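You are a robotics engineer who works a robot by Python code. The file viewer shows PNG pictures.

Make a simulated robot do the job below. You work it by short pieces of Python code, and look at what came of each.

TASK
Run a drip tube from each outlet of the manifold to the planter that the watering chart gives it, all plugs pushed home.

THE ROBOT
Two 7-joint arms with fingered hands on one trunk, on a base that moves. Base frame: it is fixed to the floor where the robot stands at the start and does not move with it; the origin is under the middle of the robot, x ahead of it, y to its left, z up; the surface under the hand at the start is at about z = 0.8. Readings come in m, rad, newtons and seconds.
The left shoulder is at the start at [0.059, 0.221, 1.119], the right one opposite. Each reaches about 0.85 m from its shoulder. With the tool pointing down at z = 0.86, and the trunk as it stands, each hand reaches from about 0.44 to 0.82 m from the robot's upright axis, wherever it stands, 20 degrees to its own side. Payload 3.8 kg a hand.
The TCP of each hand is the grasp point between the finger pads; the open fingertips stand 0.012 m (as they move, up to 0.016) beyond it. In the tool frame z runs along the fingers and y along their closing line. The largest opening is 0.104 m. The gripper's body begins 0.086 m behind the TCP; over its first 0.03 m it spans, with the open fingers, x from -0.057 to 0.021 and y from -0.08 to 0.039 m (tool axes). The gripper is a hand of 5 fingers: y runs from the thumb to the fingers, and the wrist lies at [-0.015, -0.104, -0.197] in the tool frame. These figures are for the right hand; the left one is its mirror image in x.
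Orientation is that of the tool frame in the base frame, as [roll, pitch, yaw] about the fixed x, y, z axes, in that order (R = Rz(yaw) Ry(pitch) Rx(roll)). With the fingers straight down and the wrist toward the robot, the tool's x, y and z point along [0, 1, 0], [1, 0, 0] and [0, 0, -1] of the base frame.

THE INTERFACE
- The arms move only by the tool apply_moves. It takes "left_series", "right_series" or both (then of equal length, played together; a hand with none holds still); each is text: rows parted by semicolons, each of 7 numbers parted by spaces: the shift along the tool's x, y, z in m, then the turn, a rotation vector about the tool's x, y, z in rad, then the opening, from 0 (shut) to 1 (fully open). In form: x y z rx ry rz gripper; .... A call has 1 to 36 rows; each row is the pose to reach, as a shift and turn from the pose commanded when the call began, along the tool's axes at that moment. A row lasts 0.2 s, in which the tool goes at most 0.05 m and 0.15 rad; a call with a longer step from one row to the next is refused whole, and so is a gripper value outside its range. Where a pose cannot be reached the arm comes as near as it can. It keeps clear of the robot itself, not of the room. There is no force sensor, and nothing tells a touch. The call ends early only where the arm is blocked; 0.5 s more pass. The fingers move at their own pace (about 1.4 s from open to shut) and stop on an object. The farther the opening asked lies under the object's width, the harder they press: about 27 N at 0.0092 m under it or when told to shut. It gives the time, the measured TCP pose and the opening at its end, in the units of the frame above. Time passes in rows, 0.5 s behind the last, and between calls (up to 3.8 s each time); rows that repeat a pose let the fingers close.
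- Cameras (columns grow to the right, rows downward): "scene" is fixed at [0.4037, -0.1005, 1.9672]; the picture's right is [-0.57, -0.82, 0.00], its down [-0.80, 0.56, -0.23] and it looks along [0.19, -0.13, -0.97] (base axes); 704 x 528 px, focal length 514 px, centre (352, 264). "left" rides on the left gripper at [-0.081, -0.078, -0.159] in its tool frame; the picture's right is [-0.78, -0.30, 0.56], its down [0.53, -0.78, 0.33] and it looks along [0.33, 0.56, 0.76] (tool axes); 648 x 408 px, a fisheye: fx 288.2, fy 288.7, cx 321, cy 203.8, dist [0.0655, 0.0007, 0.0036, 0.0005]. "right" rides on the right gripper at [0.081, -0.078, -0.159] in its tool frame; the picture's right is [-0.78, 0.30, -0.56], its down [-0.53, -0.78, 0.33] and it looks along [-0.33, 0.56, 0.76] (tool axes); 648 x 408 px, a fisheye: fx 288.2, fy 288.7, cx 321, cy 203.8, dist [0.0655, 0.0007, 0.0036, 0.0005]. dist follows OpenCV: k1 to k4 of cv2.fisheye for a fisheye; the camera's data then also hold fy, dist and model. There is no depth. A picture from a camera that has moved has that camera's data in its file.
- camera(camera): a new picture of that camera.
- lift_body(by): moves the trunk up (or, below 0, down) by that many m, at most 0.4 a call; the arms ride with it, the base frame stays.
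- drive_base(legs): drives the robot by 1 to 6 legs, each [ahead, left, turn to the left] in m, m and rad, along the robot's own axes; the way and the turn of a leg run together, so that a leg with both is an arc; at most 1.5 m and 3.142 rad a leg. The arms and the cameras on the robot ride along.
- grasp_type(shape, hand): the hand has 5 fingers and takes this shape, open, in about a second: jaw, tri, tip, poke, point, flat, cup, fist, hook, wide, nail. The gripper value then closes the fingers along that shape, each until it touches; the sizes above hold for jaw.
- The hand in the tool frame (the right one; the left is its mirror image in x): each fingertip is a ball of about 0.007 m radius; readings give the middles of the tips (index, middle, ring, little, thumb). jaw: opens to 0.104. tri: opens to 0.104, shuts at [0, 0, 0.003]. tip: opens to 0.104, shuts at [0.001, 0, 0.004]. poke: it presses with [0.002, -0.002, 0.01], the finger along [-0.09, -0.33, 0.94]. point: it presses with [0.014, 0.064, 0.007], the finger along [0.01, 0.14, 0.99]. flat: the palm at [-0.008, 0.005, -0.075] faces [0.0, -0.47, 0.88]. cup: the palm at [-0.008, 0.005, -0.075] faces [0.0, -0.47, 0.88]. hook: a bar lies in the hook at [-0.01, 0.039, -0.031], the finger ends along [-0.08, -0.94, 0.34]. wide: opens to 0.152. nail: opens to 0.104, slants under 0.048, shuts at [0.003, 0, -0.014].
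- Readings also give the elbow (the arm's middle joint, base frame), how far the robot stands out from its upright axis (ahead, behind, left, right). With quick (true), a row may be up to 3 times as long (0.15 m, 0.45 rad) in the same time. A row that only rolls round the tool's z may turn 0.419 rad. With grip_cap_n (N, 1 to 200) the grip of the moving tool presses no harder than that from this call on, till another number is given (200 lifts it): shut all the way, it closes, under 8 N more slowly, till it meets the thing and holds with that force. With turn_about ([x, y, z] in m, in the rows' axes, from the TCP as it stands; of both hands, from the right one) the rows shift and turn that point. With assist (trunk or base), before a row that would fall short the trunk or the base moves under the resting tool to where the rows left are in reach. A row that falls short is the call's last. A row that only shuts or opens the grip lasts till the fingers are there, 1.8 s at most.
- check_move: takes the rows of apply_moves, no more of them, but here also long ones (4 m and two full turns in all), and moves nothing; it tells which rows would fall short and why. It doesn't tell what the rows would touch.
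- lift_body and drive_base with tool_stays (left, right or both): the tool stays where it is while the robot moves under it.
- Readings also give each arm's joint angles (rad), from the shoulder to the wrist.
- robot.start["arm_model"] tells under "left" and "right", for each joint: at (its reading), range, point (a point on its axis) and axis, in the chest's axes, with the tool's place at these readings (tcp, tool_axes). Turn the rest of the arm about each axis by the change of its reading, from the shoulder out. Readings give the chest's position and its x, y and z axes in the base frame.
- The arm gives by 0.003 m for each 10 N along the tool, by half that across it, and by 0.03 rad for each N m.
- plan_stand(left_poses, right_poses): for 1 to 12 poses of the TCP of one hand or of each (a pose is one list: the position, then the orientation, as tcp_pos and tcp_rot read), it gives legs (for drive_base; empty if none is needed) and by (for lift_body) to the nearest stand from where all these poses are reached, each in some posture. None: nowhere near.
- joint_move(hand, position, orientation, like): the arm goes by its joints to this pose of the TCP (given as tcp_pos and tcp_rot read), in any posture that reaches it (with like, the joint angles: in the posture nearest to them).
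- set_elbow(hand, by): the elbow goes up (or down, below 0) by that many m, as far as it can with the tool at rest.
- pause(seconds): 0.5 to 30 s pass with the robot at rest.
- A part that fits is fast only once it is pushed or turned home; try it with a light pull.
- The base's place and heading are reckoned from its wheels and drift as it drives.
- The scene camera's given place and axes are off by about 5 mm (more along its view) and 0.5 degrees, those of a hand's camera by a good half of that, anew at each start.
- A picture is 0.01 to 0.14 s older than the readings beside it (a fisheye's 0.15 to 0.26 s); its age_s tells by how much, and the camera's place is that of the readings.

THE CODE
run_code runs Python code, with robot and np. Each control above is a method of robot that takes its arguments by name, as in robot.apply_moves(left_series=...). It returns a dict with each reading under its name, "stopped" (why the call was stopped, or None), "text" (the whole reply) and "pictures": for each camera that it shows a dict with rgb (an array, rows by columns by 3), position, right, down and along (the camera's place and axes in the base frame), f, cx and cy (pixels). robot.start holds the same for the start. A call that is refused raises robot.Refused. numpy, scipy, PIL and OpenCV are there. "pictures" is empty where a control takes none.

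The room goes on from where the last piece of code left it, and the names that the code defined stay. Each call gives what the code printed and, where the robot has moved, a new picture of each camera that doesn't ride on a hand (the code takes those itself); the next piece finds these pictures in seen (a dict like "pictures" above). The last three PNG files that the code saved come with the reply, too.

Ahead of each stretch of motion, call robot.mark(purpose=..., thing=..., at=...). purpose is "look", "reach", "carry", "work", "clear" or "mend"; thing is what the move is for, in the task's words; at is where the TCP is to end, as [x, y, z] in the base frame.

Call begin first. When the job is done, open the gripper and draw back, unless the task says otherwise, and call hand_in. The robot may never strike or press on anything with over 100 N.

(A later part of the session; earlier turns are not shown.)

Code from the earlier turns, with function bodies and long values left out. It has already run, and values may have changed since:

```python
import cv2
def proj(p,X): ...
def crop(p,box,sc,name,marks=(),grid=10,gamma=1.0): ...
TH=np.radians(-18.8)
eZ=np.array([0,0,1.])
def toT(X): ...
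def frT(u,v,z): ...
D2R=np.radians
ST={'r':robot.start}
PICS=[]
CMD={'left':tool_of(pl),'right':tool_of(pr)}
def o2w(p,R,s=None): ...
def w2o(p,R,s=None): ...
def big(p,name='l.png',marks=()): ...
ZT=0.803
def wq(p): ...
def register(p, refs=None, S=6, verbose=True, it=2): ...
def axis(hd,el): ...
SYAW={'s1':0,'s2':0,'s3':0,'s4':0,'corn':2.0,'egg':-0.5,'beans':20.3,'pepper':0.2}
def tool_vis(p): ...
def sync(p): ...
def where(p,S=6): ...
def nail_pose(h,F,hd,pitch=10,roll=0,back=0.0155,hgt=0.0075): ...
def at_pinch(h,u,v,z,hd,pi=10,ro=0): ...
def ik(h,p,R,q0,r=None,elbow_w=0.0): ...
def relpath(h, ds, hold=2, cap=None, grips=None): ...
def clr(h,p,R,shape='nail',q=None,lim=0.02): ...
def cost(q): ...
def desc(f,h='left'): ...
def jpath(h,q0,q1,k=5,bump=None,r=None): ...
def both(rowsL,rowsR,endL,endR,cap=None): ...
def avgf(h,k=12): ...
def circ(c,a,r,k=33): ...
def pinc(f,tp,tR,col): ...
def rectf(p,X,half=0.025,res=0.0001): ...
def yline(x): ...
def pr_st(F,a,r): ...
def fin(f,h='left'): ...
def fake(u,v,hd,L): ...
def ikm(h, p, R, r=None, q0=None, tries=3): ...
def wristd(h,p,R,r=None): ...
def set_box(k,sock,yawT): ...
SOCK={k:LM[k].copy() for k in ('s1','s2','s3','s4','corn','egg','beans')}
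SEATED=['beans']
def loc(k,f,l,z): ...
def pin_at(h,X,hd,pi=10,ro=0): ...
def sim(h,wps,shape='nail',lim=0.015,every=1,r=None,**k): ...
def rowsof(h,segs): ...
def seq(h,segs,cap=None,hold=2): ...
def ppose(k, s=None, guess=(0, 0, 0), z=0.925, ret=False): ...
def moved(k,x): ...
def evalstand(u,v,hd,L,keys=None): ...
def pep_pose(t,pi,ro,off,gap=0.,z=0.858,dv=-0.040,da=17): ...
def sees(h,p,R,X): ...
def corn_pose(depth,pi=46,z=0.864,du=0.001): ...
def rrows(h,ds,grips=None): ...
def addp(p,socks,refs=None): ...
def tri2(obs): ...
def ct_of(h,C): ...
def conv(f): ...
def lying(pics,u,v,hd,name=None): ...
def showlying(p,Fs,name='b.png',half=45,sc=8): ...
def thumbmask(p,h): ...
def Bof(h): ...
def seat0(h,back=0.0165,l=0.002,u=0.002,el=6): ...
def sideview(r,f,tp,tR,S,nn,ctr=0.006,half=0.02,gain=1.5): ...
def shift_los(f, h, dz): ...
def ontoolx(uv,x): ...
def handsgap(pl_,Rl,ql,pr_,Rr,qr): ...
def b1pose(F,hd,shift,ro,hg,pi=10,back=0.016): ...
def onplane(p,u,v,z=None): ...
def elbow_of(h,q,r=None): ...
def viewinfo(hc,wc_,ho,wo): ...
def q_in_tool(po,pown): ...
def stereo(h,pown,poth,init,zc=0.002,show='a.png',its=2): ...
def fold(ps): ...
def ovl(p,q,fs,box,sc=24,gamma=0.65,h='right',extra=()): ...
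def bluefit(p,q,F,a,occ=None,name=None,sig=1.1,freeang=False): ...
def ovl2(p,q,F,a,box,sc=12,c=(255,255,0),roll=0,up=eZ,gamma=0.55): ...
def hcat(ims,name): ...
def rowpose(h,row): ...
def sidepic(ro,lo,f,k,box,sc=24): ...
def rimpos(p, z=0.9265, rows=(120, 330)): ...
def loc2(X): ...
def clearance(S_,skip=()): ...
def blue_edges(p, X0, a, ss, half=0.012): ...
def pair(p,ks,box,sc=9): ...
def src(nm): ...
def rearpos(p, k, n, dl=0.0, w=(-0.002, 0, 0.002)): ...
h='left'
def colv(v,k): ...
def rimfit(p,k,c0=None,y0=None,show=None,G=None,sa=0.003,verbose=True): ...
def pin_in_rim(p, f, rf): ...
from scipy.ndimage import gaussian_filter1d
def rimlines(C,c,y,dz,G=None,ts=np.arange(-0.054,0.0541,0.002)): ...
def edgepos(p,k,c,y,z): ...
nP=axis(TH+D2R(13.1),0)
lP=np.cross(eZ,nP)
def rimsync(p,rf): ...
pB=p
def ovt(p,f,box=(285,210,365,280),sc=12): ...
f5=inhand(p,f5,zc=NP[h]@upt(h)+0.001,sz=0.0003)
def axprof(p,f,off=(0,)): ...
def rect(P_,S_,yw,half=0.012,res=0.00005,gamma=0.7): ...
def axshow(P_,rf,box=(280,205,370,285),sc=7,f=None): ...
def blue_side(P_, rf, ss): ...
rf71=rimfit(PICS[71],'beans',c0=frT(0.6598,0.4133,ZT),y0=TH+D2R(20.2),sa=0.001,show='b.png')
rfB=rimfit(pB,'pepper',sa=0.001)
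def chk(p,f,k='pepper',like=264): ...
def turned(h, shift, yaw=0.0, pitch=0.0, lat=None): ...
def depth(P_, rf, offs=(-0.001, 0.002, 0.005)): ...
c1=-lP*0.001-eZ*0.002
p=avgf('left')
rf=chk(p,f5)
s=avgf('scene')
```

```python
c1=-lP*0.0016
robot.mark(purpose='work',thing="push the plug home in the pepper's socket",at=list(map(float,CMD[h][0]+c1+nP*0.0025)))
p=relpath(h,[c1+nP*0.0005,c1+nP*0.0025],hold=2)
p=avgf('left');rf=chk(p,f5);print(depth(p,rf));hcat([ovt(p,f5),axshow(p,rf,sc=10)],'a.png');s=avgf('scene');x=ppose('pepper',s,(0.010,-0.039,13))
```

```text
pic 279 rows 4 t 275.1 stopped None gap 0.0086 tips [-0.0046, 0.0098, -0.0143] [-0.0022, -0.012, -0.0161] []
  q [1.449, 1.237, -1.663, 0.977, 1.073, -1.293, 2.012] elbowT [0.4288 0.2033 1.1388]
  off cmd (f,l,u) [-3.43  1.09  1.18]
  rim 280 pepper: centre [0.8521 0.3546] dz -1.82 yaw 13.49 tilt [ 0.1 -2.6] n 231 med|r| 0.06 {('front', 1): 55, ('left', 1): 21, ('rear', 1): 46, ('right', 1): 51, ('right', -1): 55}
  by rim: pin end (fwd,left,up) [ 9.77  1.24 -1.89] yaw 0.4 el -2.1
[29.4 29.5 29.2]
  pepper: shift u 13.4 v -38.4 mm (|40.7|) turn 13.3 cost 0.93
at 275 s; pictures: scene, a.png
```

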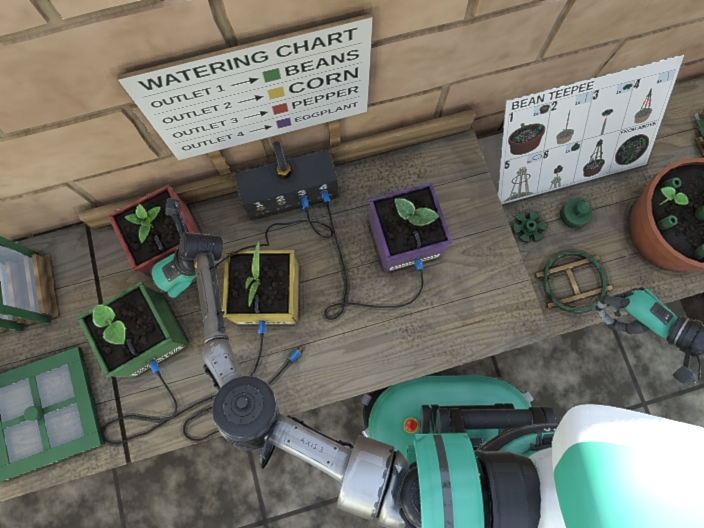

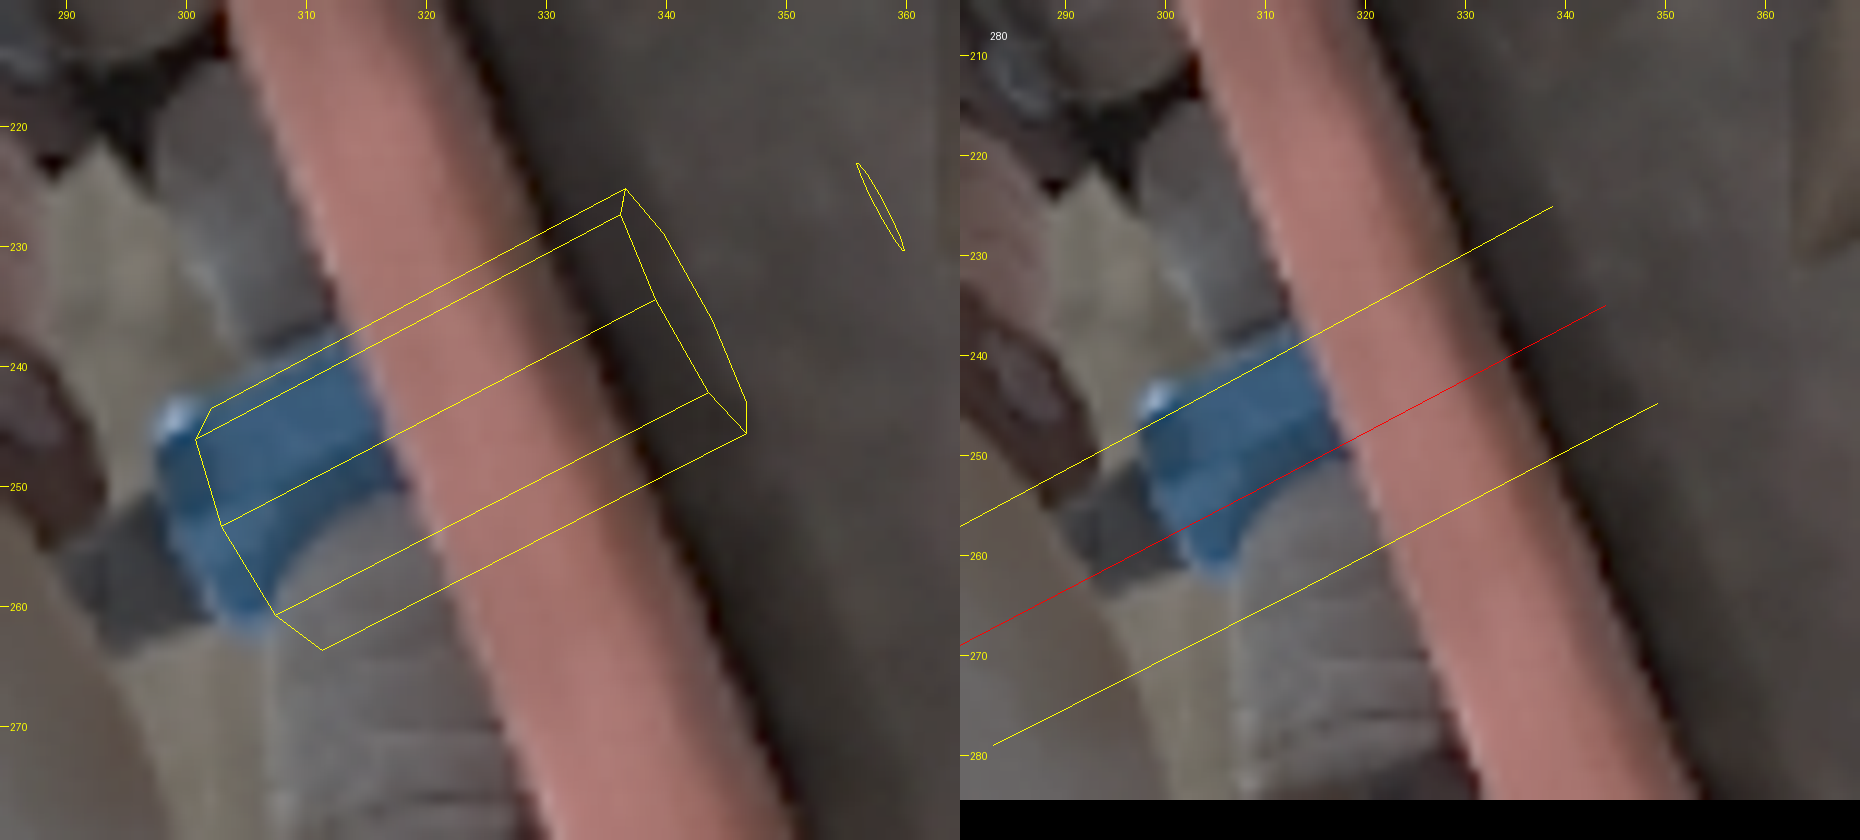

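```python
c1=-lP*0.0006
robot.mark(purpose='work',thing="push the plug home in the pepper's socket",at=list(map(float,CMD[h][0]+c1+nP*0.0045)))
p=relpath(h,[c1+nP*0.0045],hold=3)
p=avgf('left');rf=chk(p,f5);print(depth(p,rf));hcat([ovt(p,f5),axshow(p,rf,sc=10)],'a.png');s=avgf('scene');x=ppose('pepper',s,(0.014,-0.038,13))
```

```text
pic 282 rows 4 t 276.0 stopped None gap 0.0086 tips [-0.0055, 0.0103, -0.0136] [-0.0026, -0.0124, -0.0157] []
  q [1.447, 1.22, -1.66, 0.949, 1.077, -1.293, 2.002] elbowT [0.4333 0.1971 1.1404]
  off cmd (f,l,u) [-5.13  0.96  2.06]
  rim 283 pepper: centre [0.8387 0.3511] dz -0.99 yaw 13.51 tilt [0. 0.] n 142 med|r| 0.05 {('front', 1): 4, ('left', 1): 25, ('rear', 1): 0, ('right', 1): 54, ('right', -1): 51}
  by rim: pin end (fwd,left,up) [25.96  0.96 -1.75] yaw 0.5 el -2.3
[40.3 20.5 34.9]
  pepper: shift u 13.5 v -38.3 mm (|40.6|) turn 13.3 cost 0.96
at 276 s; pictures: scene, a.png
```

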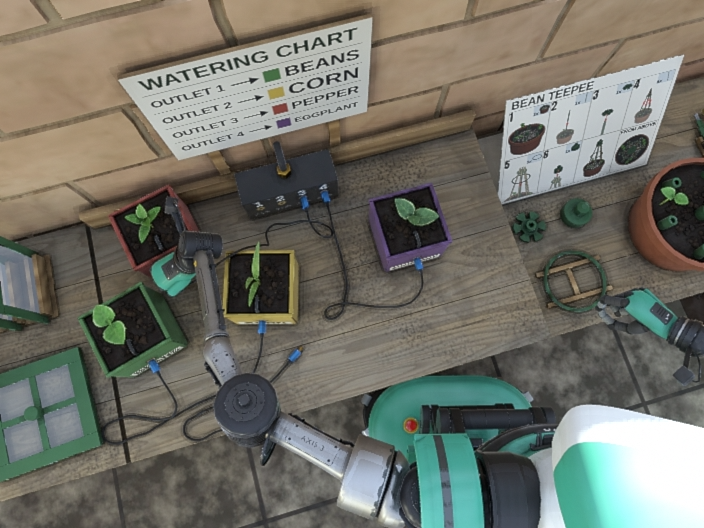

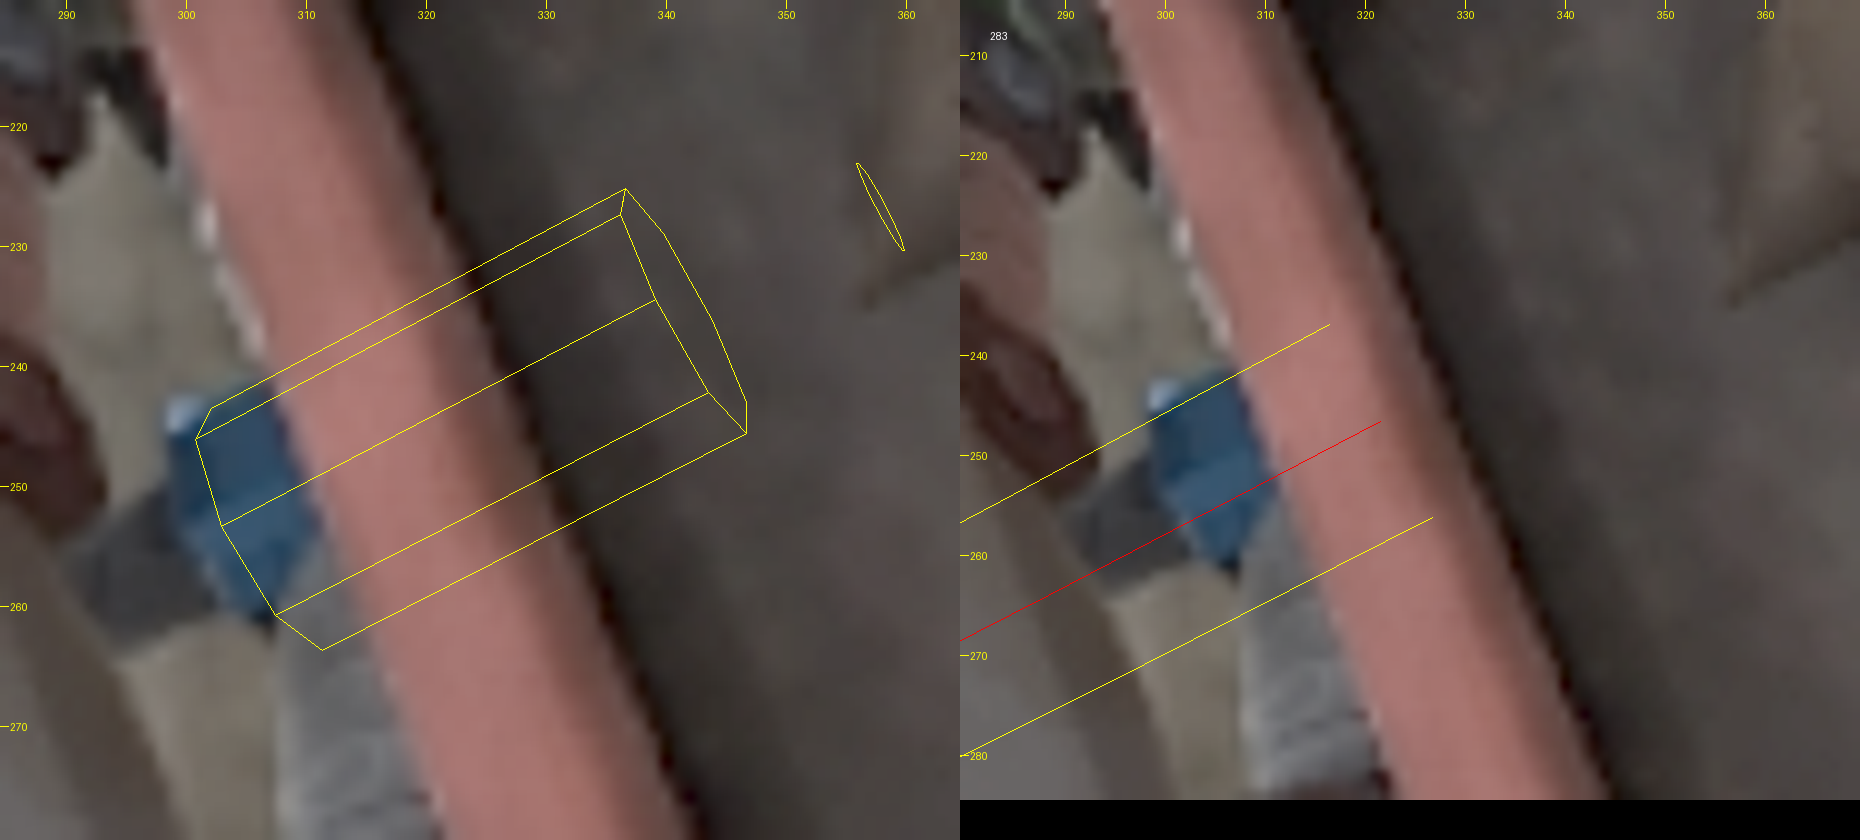

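```python
SOCK['pepper']=np.r_[(frT(0.8521,0.3546,0)-axis(TH+D2R(13.4),0)*0.068)[:2],0.8639];SYAW['pepper']=13.4;set_box('pepper',SOCK['pepper'],13.4)
p=avgf('left');rf=chk(p,f5);print(depth(p,rf));pE=p
```

```text
off cmd (f,l,u) [-5.13  0.96  2.06]
  rim 285 pepper: centre [0.8515 0.3542] dz -1.15 yaw 13.54 tilt [ 0.1 -0.3] n 235 med|r| 0.08 {('front', 1): 55, ('left', 1): 17, ('rear', 1): 50, ('right', 1): 53, ('right', -1): 55}
  by rim: pin end (fwd,left,up) [12.83  0.98 -1.59] yaw 0.5 el -2.3
[25.4 25.9 25.5]
at 276 s; pictures: none, as the robot has not moved
```

```python
robot.mark(purpose='work',thing="light pull on the plug in the pepper's socket",at=list(map(float,CMD[h][0]-nP*0.0105)))
p=relpath(h,[-nP*0.005+lP*0.0008,-nP*0.0105+lP*0.0018],hold=2)
p=avgf('left');rf=chk(p,f5);print(depth(p,rf));hcat([ovt(p,f5),axshow(p,rf,sc=10)],'a.png');s=avgf('scene');x=ppose('pepper',s,(0.013,-0.038,13))
crop(s,(170,160,350,300),7,'b.png',grid=10)
```

```text
pic 286 rows 4 t 276.9 stopped None gap 0.008 tips [-0.0055, 0.0103, -0.0136] [-0.0045, -0.0117, -0.0166] []
  q [1.447, 1.253, -1.656, 1.004, 1.068, -1.297, 2.018] elbowT [0.4273 0.2023 1.1409]
  off cmd (f,l,u) [ 2.45 -1.47  1.99]
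  rim 287 pepper: centre [0.8515 0.3539] dz -0.71 yaw 13.46 tilt [ 0.3 -4.2] n 232 med|r| 0.06 {('front', 1): 55, ('left', 1): 21, ('rear', 1): 46, ('right', 1): 52, ('right', -1): 55}
  by rim: pin end (fwd,left,up) [10.63  0.16 -2.24] yaw 0.1 el -2.0
[25.8 25.5 25.3]
  pepper: shift u 13.8 v -38.5 mm (|40.9|) turn 13.4 cost 0.92
at 277 s; pictures: scene, a.png, b.png
```

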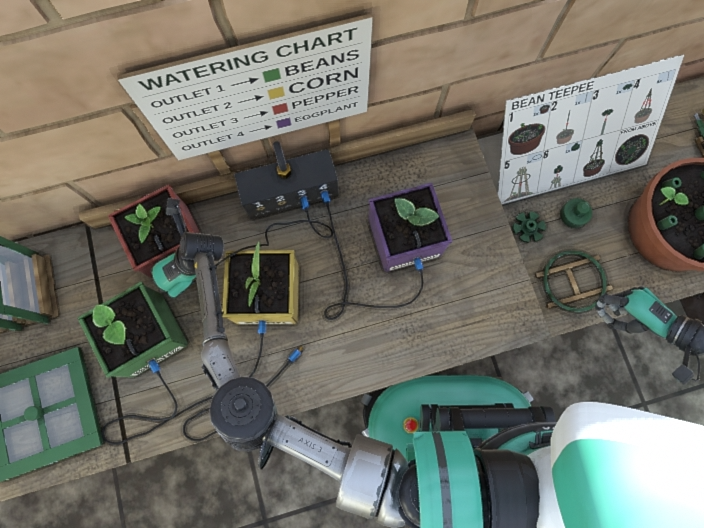

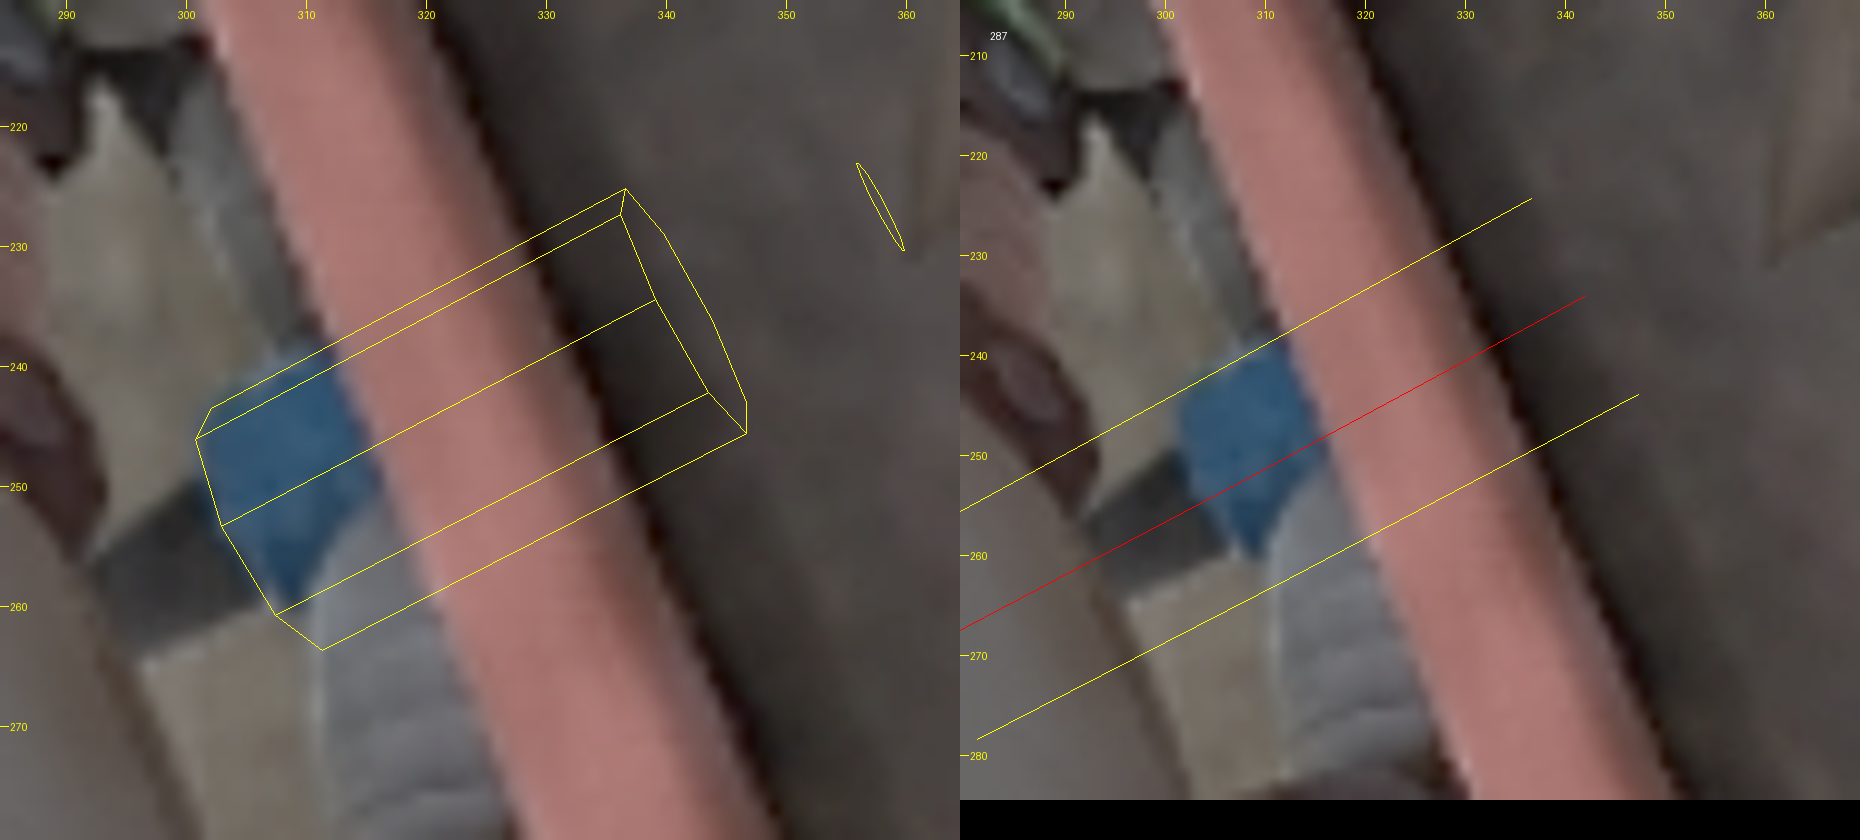

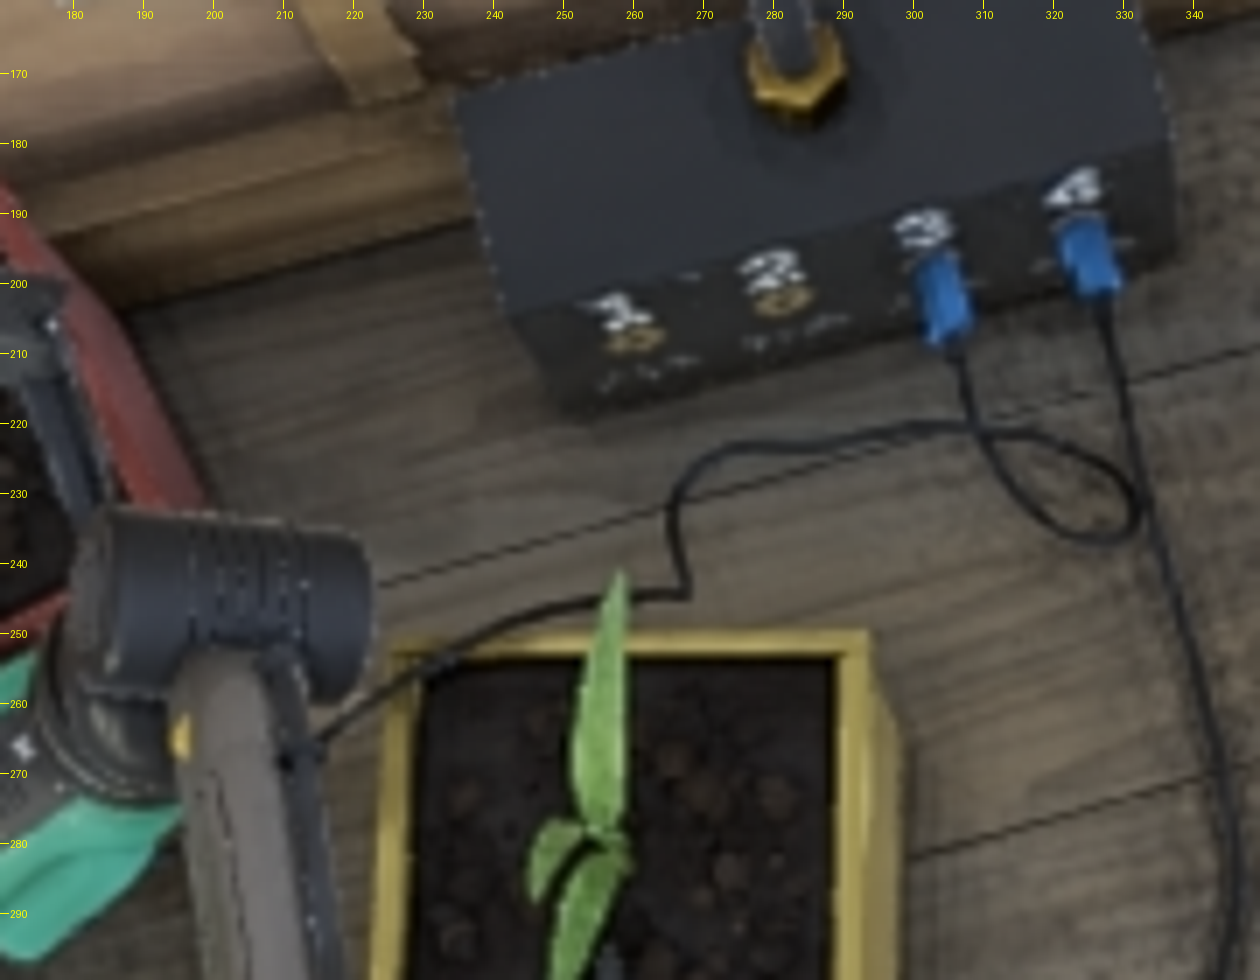

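```python
SEATED.append('pepper')
pc,Rc_=o2w(*CMD[h]);p1=pc+nP*0.0025
W=[(p1-nP*0.007+eZ*0.011,Rc_,0.25),(p1-nP*0.015+eZ*0.032,Rc_,0.25),(p1-nP*0.022+eZ*0.075-lP*0.006,Rc_,0.25),at_pinch(h,0.735,0.295,0.995,-12,10,6)+(0.25,)]
sim(h,W,lim=0.02)
robot.mark(purpose='clear',thing="plug in the pepper's socket",at=list(map(float,w2o(*W[-1][:2])[0])))
p=seq(h,[([(p1,Rc_)],dict(n=1)),0.25,([W[0]],dict(n=1)),([W[1]],dict(n=1)),(W[2:],dict(vmax=0.04))])
p=avgf('left');r_=avgf('right');s=avgf('scene');where(p);big(p)
hcat([crop(s,(140,170,350,330),5,None,grid=10),crop(r_,(110,0,220,80),8,None,grid=10,gamma=0.6)],'a.png')
```

```text
rows 7 every row is in reach
0 [0.755 0.334 0.879] [ 1.48  1.34 -1.65  1.14  1.05 -1.36  2.04] 0.0 {'corn_plant': (7.7, 27), 'beans': (9.7, 2), 'pepper': (17.1, 5), 'plug_pepper': (7.5, 3)}
1 [0.748 0.33  0.909] [ 1.53  1.39 -1.62  1.22  1.03 -1.43  2.03] 0.0 {'corn_plant': (16.2, 19), 'beans': (7.2, 2)}
2 [0.744 0.324 0.939] [ 1.58  1.43 -1.59  1.29  1.01 -1.5   2.  ] 0.0 {}
3 [0.741 0.317 0.962] [ 1.61  1.49 -1.56  1.39  1.   -1.5   1.9 ] 0.0 {}
4 [0.738 0.309 0.98 ] [ 1.63  1.54 -1.54  1.46  1.   -1.49  1.8 ] 0.0 {}
5 [0.736 0.301 0.991] [ 1.65  1.58 -1.52  1.51  1.01 -1.47  1.71] 0.0 {}
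6 [0.735 0.295 0.995] [ 1.65  1.6  -1.52  1.55  1.02 -1.45  1.66] 0.0 {}
pic 289 rows 12 t 280.2 stopped None gap 0.0259 tips [-0.0029, 0.0197, -0.0137] [-0.0018, -0.0203, -0.0153] []
  q [1.614, 1.587, -1.475, 1.52, 1.025, -1.447, 1.648] elbowT [0.3427 0.2529 1.1746]
reg 290 n 127 dp [ 0.6   1.12 -0.23 -4.08 -0.96 -3.78] sd [0.58 0.57 0.34 1.58 1.39 0.97]
  seen tcpT [0.7343 0.2928 0.9795] off cmd (T,mm) [-0.39 -0.69 -1.09] mrad(tool) [ 2.   3.1 -5.4]
at 280 s; pictures: scene, l.png, a.png
```

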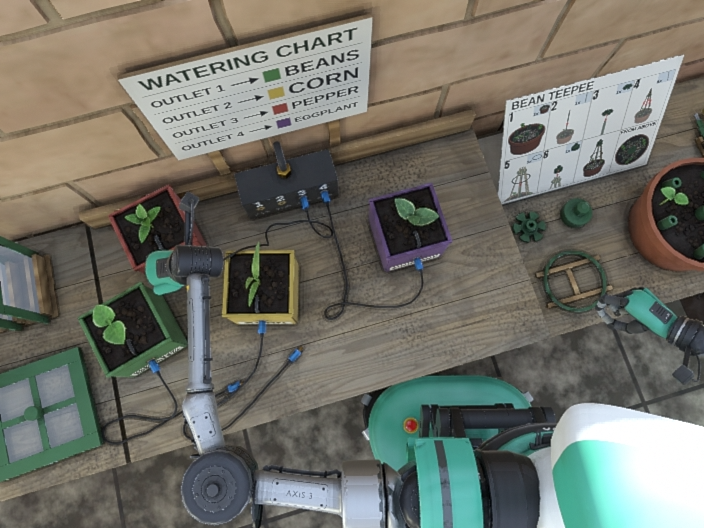

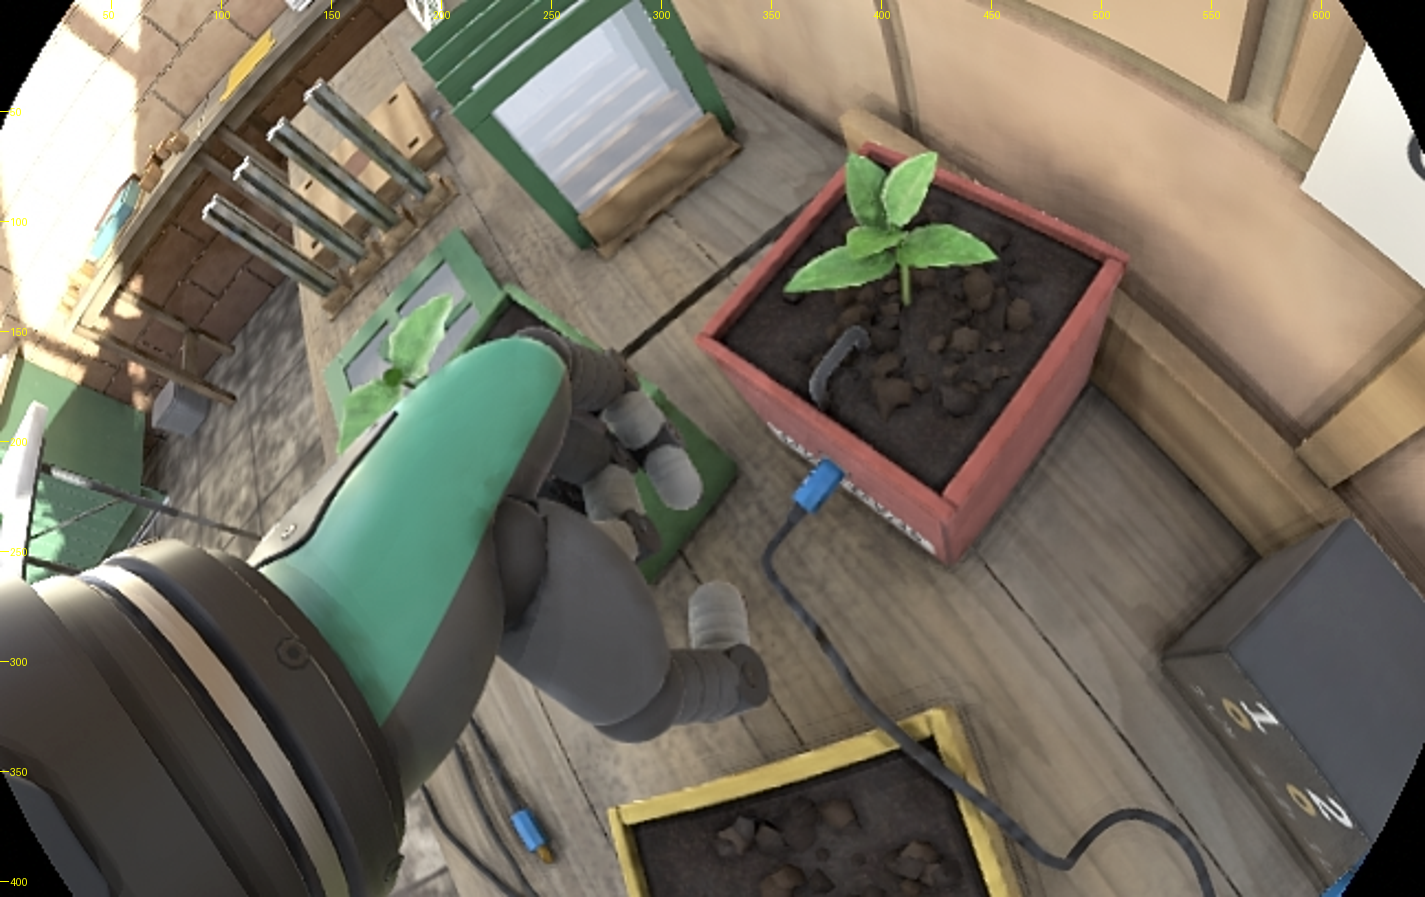

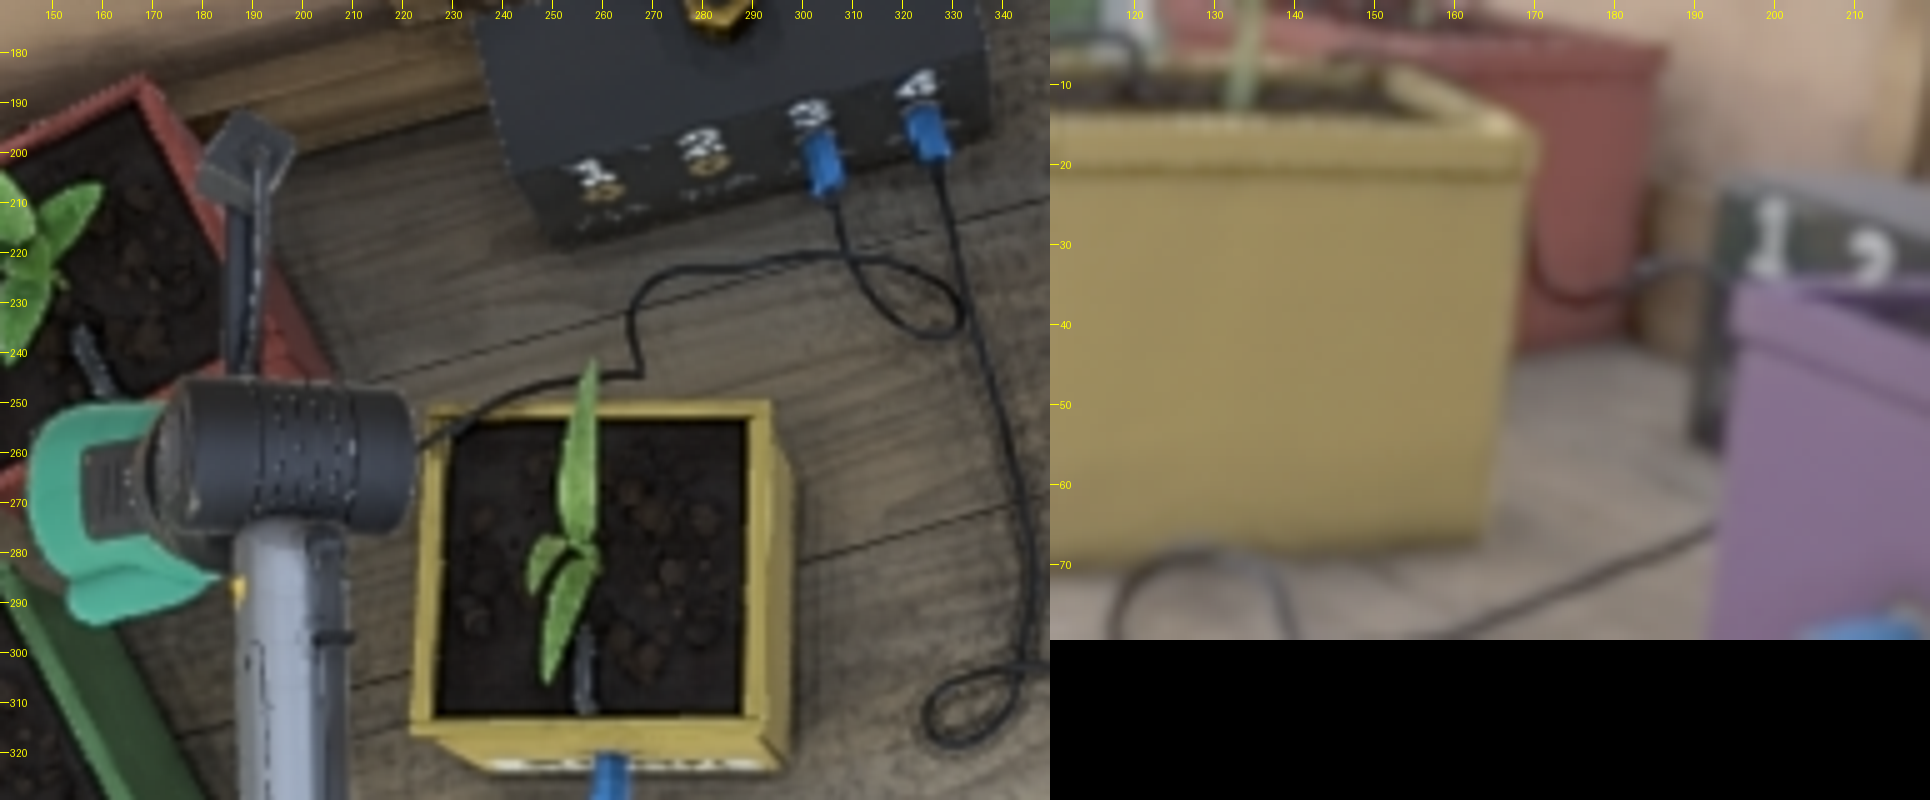

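```python
k_=648/1425.6
Lp=np.array([(797,515),(772,550),(768,570),(790,600),(820,640),(850,685),(885,725),(930,765),(980,800),(1020,835),(1050,858),(1068,862),(1085,840),(1110,820),(1140,815),(1175,830),(1198,860),(1210,895)])*k_-0.27
Sp_=np.array([(222,259),(230,255),(240,249),(250,246),(260,244.5),(267.5,244.5),(266.5,238),(266,231),(268,226),(274,223),(283,223.3),(295,221.5),(305,220.5),(318,222),(328,227),(331.5,232),(326,237),(317,233),(310,223),(307,212)])
Rp=np.array([(146,7),(152,6),(162,12),(169,23),(170,30),(172,35),(176,36.7),(181,35.5),(186,33),(190,32.7),(195,35)])
def dpoly(x,P_):
    a,b=P_[:-1],P_[1:];t=(((x-a)*(b-a)).sum(1)/((b-a)**2).sum(1)).clip(0,1);return np.linalg.norm(a+t[:,None]*(b-a)-x,axis=1).min()
register(r_,S=6);DT=[]
for uv in Sp_[:12]:
    zs=np.arange(0.803,0.95,0.001);Xs=[onplane(s,uv[0],uv[1],z) for z in zs];dl=np.array([dpoly(proj(wq(p),X),Lp) for X in Xs]);dr=np.array([dpoly(proj(wq(r_),X),Rp) for X in Xs]);i=(np.minimum(dl,6)+np.minimum(dr,6)).argmin()
    print(uv,np.round(toT(Xs[i]),3),round(dl[i],1),round(dr[i],1),'| by left only',round(zs[dl.argmin()],3),'right only',round(zs[dr.argmin()],3),round(dr.min(),1));DT.append(Xs[i])
x=ppose('corn',s,(-0.025,0.022,-18))
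```

```text
reg 291 n 448 dp [ 2.51  2.18 -2.75  1.24  1.3   1.49] sd [0.2  0.22 0.23 0.58 0.5  0.23]
[222. 259.] [0.741 0.226 0.931] 0.4 2.2 | by left only 0.932 right only 0.925 0.4
[230. 255.] [0.745 0.208 0.931] 0.3 0.4 | by left only 0.931 right only 0.93 0.0
[240. 249.] [0.752 0.185 0.93 ] 0.2 1.4 | by left only 0.93 right only 0.926 0.1
[250. 246.] [0.756 0.165 0.921] 0.2 0.1 | by left only 0.921 right only 0.92 0.0
[260.  244.5] [0.759 0.145 0.903] 0.0 0.6 | by left only 0.903 right only 0.907 0.1
[267.5 244.5] [0.764 0.132 0.874] 0.1 1.2 | by left only 0.874 right only 0.9 0.0
[266.5 238. ] [0.783 0.132 0.863] 0.3 0.6 | by left only 0.862 right only 0.865 0.1
[266. 231.] [0.796 0.129 0.871] 0.1 1.1 | by left only 0.871 right only 0.868 0.0
[268. 226.] [0.802 0.121 0.883] 0.2 2.8 | by left only 0.883 right only 0.875 0.1
[274. 223.] [0.806 0.106 0.88 ] 2.9 0.1 | by left only 0.89 right only 0.88 0.1
[283.  223.3] [0.8   0.087 0.881] 0.3 0.1 | by left only 0.879 right only 0.881 0.1
[295.  221.5] [0.795 0.061 0.885] 28.0 2.9 | by left only 0.841 right only 0.885 2.9
  corn: shift u -25.1 v 21.1 mm (|32.8|) turn -17.5 cost 0.69
at 280 s; pictures: none, as the robot has not moved
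```

```python
sync(p)
W=[at_pinch(h,0.703,0.305,0.955,2,4,10),at_pinch(h,0.703,0.303,0.916,4,4,10),at_pinch(h,0.735,0.295,0.914,4,4,10),at_pinch(h,0.766,0.287,0.914,4,4,10)]
sim(h,W,lim=0.02,vmax=0.025)
for uv,z in (((768,565),0.875),((790,600),0.895),((820,640),0.915),((850,685),0.927)): print(np.round(toT(onplane(p,uv[0]*k_,uv[1]*k_,z)),3))
FB2,hB2=lying([s,r_],0.5275,0.130,-57,'B2');FA2,hA2=lying([s],0.493,0.269,-83,'A2')
hcat([showlying(s,[(FB2,hB2)],None,20,16),showlying(r_,[(FB2,hB2)],None,20,16)],'a.png')
q=np.array(ST['r']['left_joint angles'])
for F_,hd_ in ((FB2,hB2),(FA2,hA2)):
    P_,R_=nail_pose(h,F_,hd_,10,0,0.016,0.0058);q1,er=ik(h,P_,R_,q);print(np.round(q1,2),round(er,2),clr(h,P_,R_,'nail',q1,0.03),ikm(h,P_,R_,q0=q1))
```

```text
rows 8 every row is in reach
0 [0.722 0.299 0.985] [ 1.61  1.6  -1.48  1.54  1.05 -1.49  1.7 ] 0.0 {}
1 [0.708 0.303 0.971] [ 1.59  1.6  -1.5   1.52  1.07 -1.52  1.76] 0.0 {}
2 [0.703 0.305 0.952] [ 1.57  1.57 -1.52  1.47  1.1  -1.55  1.82] 0.0 {}
3 [0.703 0.304 0.924] [ 1.53  1.56 -1.56  1.46  1.11 -1.49  1.87] 0.0 {'corn': (19.0, 4), 'corn_plant': (19.8, 19)}
4 [0.709 0.301 0.915] [ 1.52  1.53 -1.57  1.43  1.11 -1.48  1.89] 0.0 {'corn': (16.2, 4), 'corn_plant': (12.5, 19)}
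5 [0.735 0.295 0.914] [ 1.52  1.43 -1.57  1.32  1.11 -1.48  1.87] 0.0 {'corn': (17.5, 4), 'corn_plant': (12.8, 19)}
6 [0.753 0.29  0.914] [ 1.53  1.36 -1.56  1.23  1.11 -1.47  1.85] 0.0 {'corn': (18.0, 4), 'corn_plant': (13.2, 19)}
7 [0.766 0.287 0.914] [ 1.53  1.31 -1.56  1.16  1.11 -1.47  1.84] 0.0 {'corn': (18.3, 4), 'corn_plant': (13.4, 19), 'pepper': (8.3, 2)}
[0.731 0.315 0.875]
[0.733 0.29  0.895]
[0.737 0.265 0.915]
[0.738 0.243 0.927]
  plug B2 [0.5275 0.1301 0.8082] -57.7
  plug A2 [0.4934 0.273  0.8082] -78.8
[ 1.45  2.12 -2.16  2.38  0.16 -0.76  1.87] 0.0 {'table': (-3.6, 3), 'plug_corn': (24.5, 2)} (np.float64(0.11958586669184822), array([ 1.0174,  2.0224, -1.8452,  2.3784,  0.0489, -0.7329,  2.1713]), 4)
[ 1.03  2.18 -1.93  1.91  0.55  0.12  1.3 ] 0.0 {'table': (-3.6, 3)} (np.float64(0.4409887328497113), array([ 0.6715,  2.1221, -1.7511,  1.9114,  1.2659,  0.2723,  0.7196]), 2)
at 280 s; pictures: scene, a.png
```

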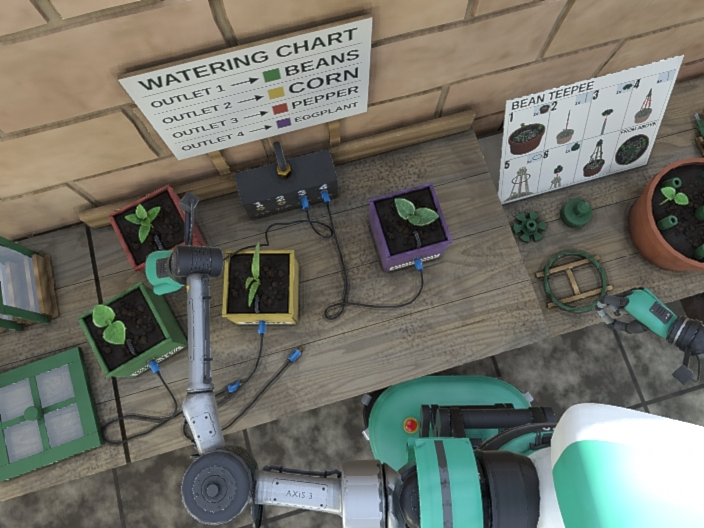

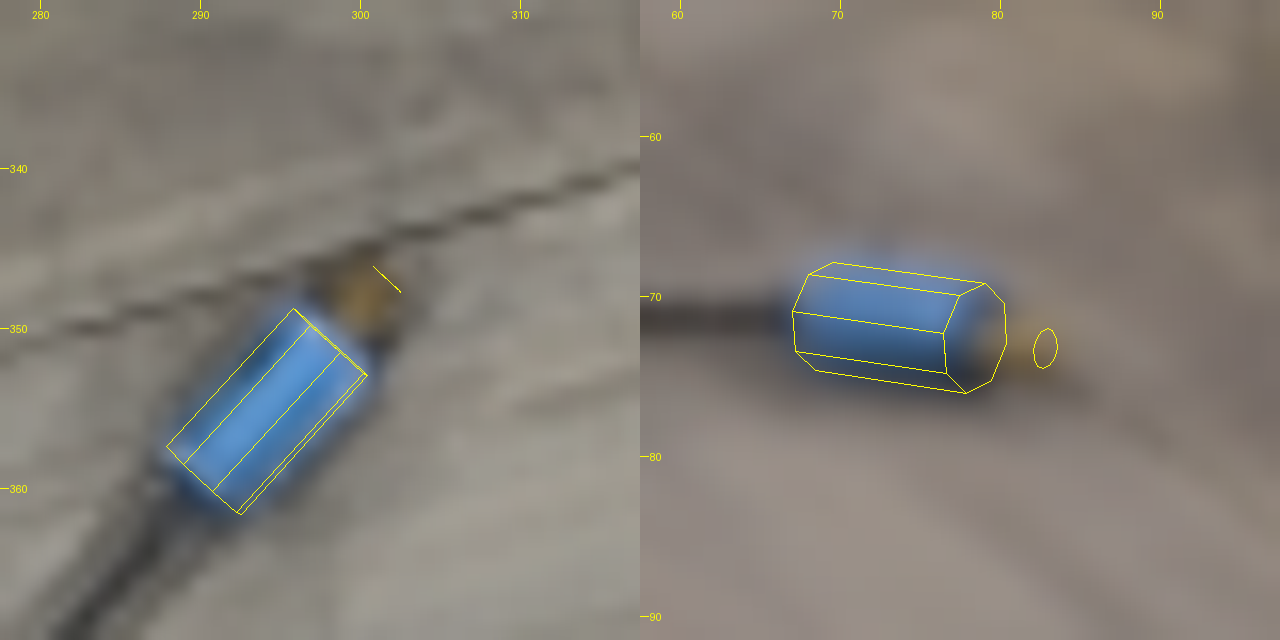

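```python
W=[at_pinch(h,0.706,0.303,0.955,2,4,10),at_pinch(h,0.705,0.300,0.910,4,4,10),at_pinch(h,0.735,0.290,0.904,4,4,10),at_pinch(h,0.765,0.282,0.903,4,4,10)]
sim(h,W,lim=0.02,vmax=0.025)
robot.mark(purpose='work',thing="push the pepper's tube off the corn planter's corner",at=list(map(float,w2o(*W[-1])[0])))
p=seq(h,[(W,dict(vmax=0.025))],hold=1)
p=avgf('left');r_=avgf('right');s=avgf('scene');big(p)
hcat([crop(s,(140,170,350,330),5,None,grid=10),crop(r_,(110,0,220,80),8,None,grid=10,gamma=0.6)],'a.png')
```

```text
rows 8 every row is in reach
0 [0.723 0.298 0.984] [ 1.61  1.6  -1.48  1.53  1.05 -1.49  1.7 ] 0.0 {}
1 [0.71  0.302 0.969] [ 1.59  1.59 -1.5   1.51  1.07 -1.53  1.76] 0.0 {}
2 [0.706 0.303 0.949] [ 1.57  1.56 -1.52  1.47  1.1  -1.54  1.83] 0.0 {}
3 [0.705 0.302 0.921] [ 1.53  1.55 -1.56  1.45  1.11 -1.49  1.88] 0.0 {'corn': (16.5, 4), 'corn_plant': (16.7, 19)}
4 [0.708 0.298 0.908] [ 1.51  1.52 -1.58  1.44  1.11 -1.46  1.91] 0.0 {'corn': (12.9, 5), 'corn_plant': (5.5, 19)}
5 [0.733 0.291 0.904] [ 1.51  1.43 -1.58  1.33  1.11 -1.46  1.9 ] 0.0 {'corn': (10.2, 5), 'corn_plant': (2.8, 19)}
6 [0.751 0.285 0.903] [ 1.51  1.36 -1.57  1.24  1.11 -1.46  1.88] 0.0 {'corn': (9.8, 5), 'corn_plant': (2.3, 19)}
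7 [0.765 0.282 0.903] [ 1.52  1.3  -1.57  1.17  1.12 -1.45  1.86] 0.0 {'corn': (10.1, 5), 'corn_plant': (2.5, 19), 'pepper': (10.3, 2)}
pic 293 rows 9 t 282.4 stopped None gap 0.0259 tips [-0.0022, 0.0202, -0.0125] [-0.0018, -0.0203, -0.0153] []
  q [1.52, 1.292, -1.578, 1.141, 1.117, -1.445, 1.845] elbowT [0.4181 0.2119 1.1572]
at 282 s; pictures: scene, l.png, a.png
```

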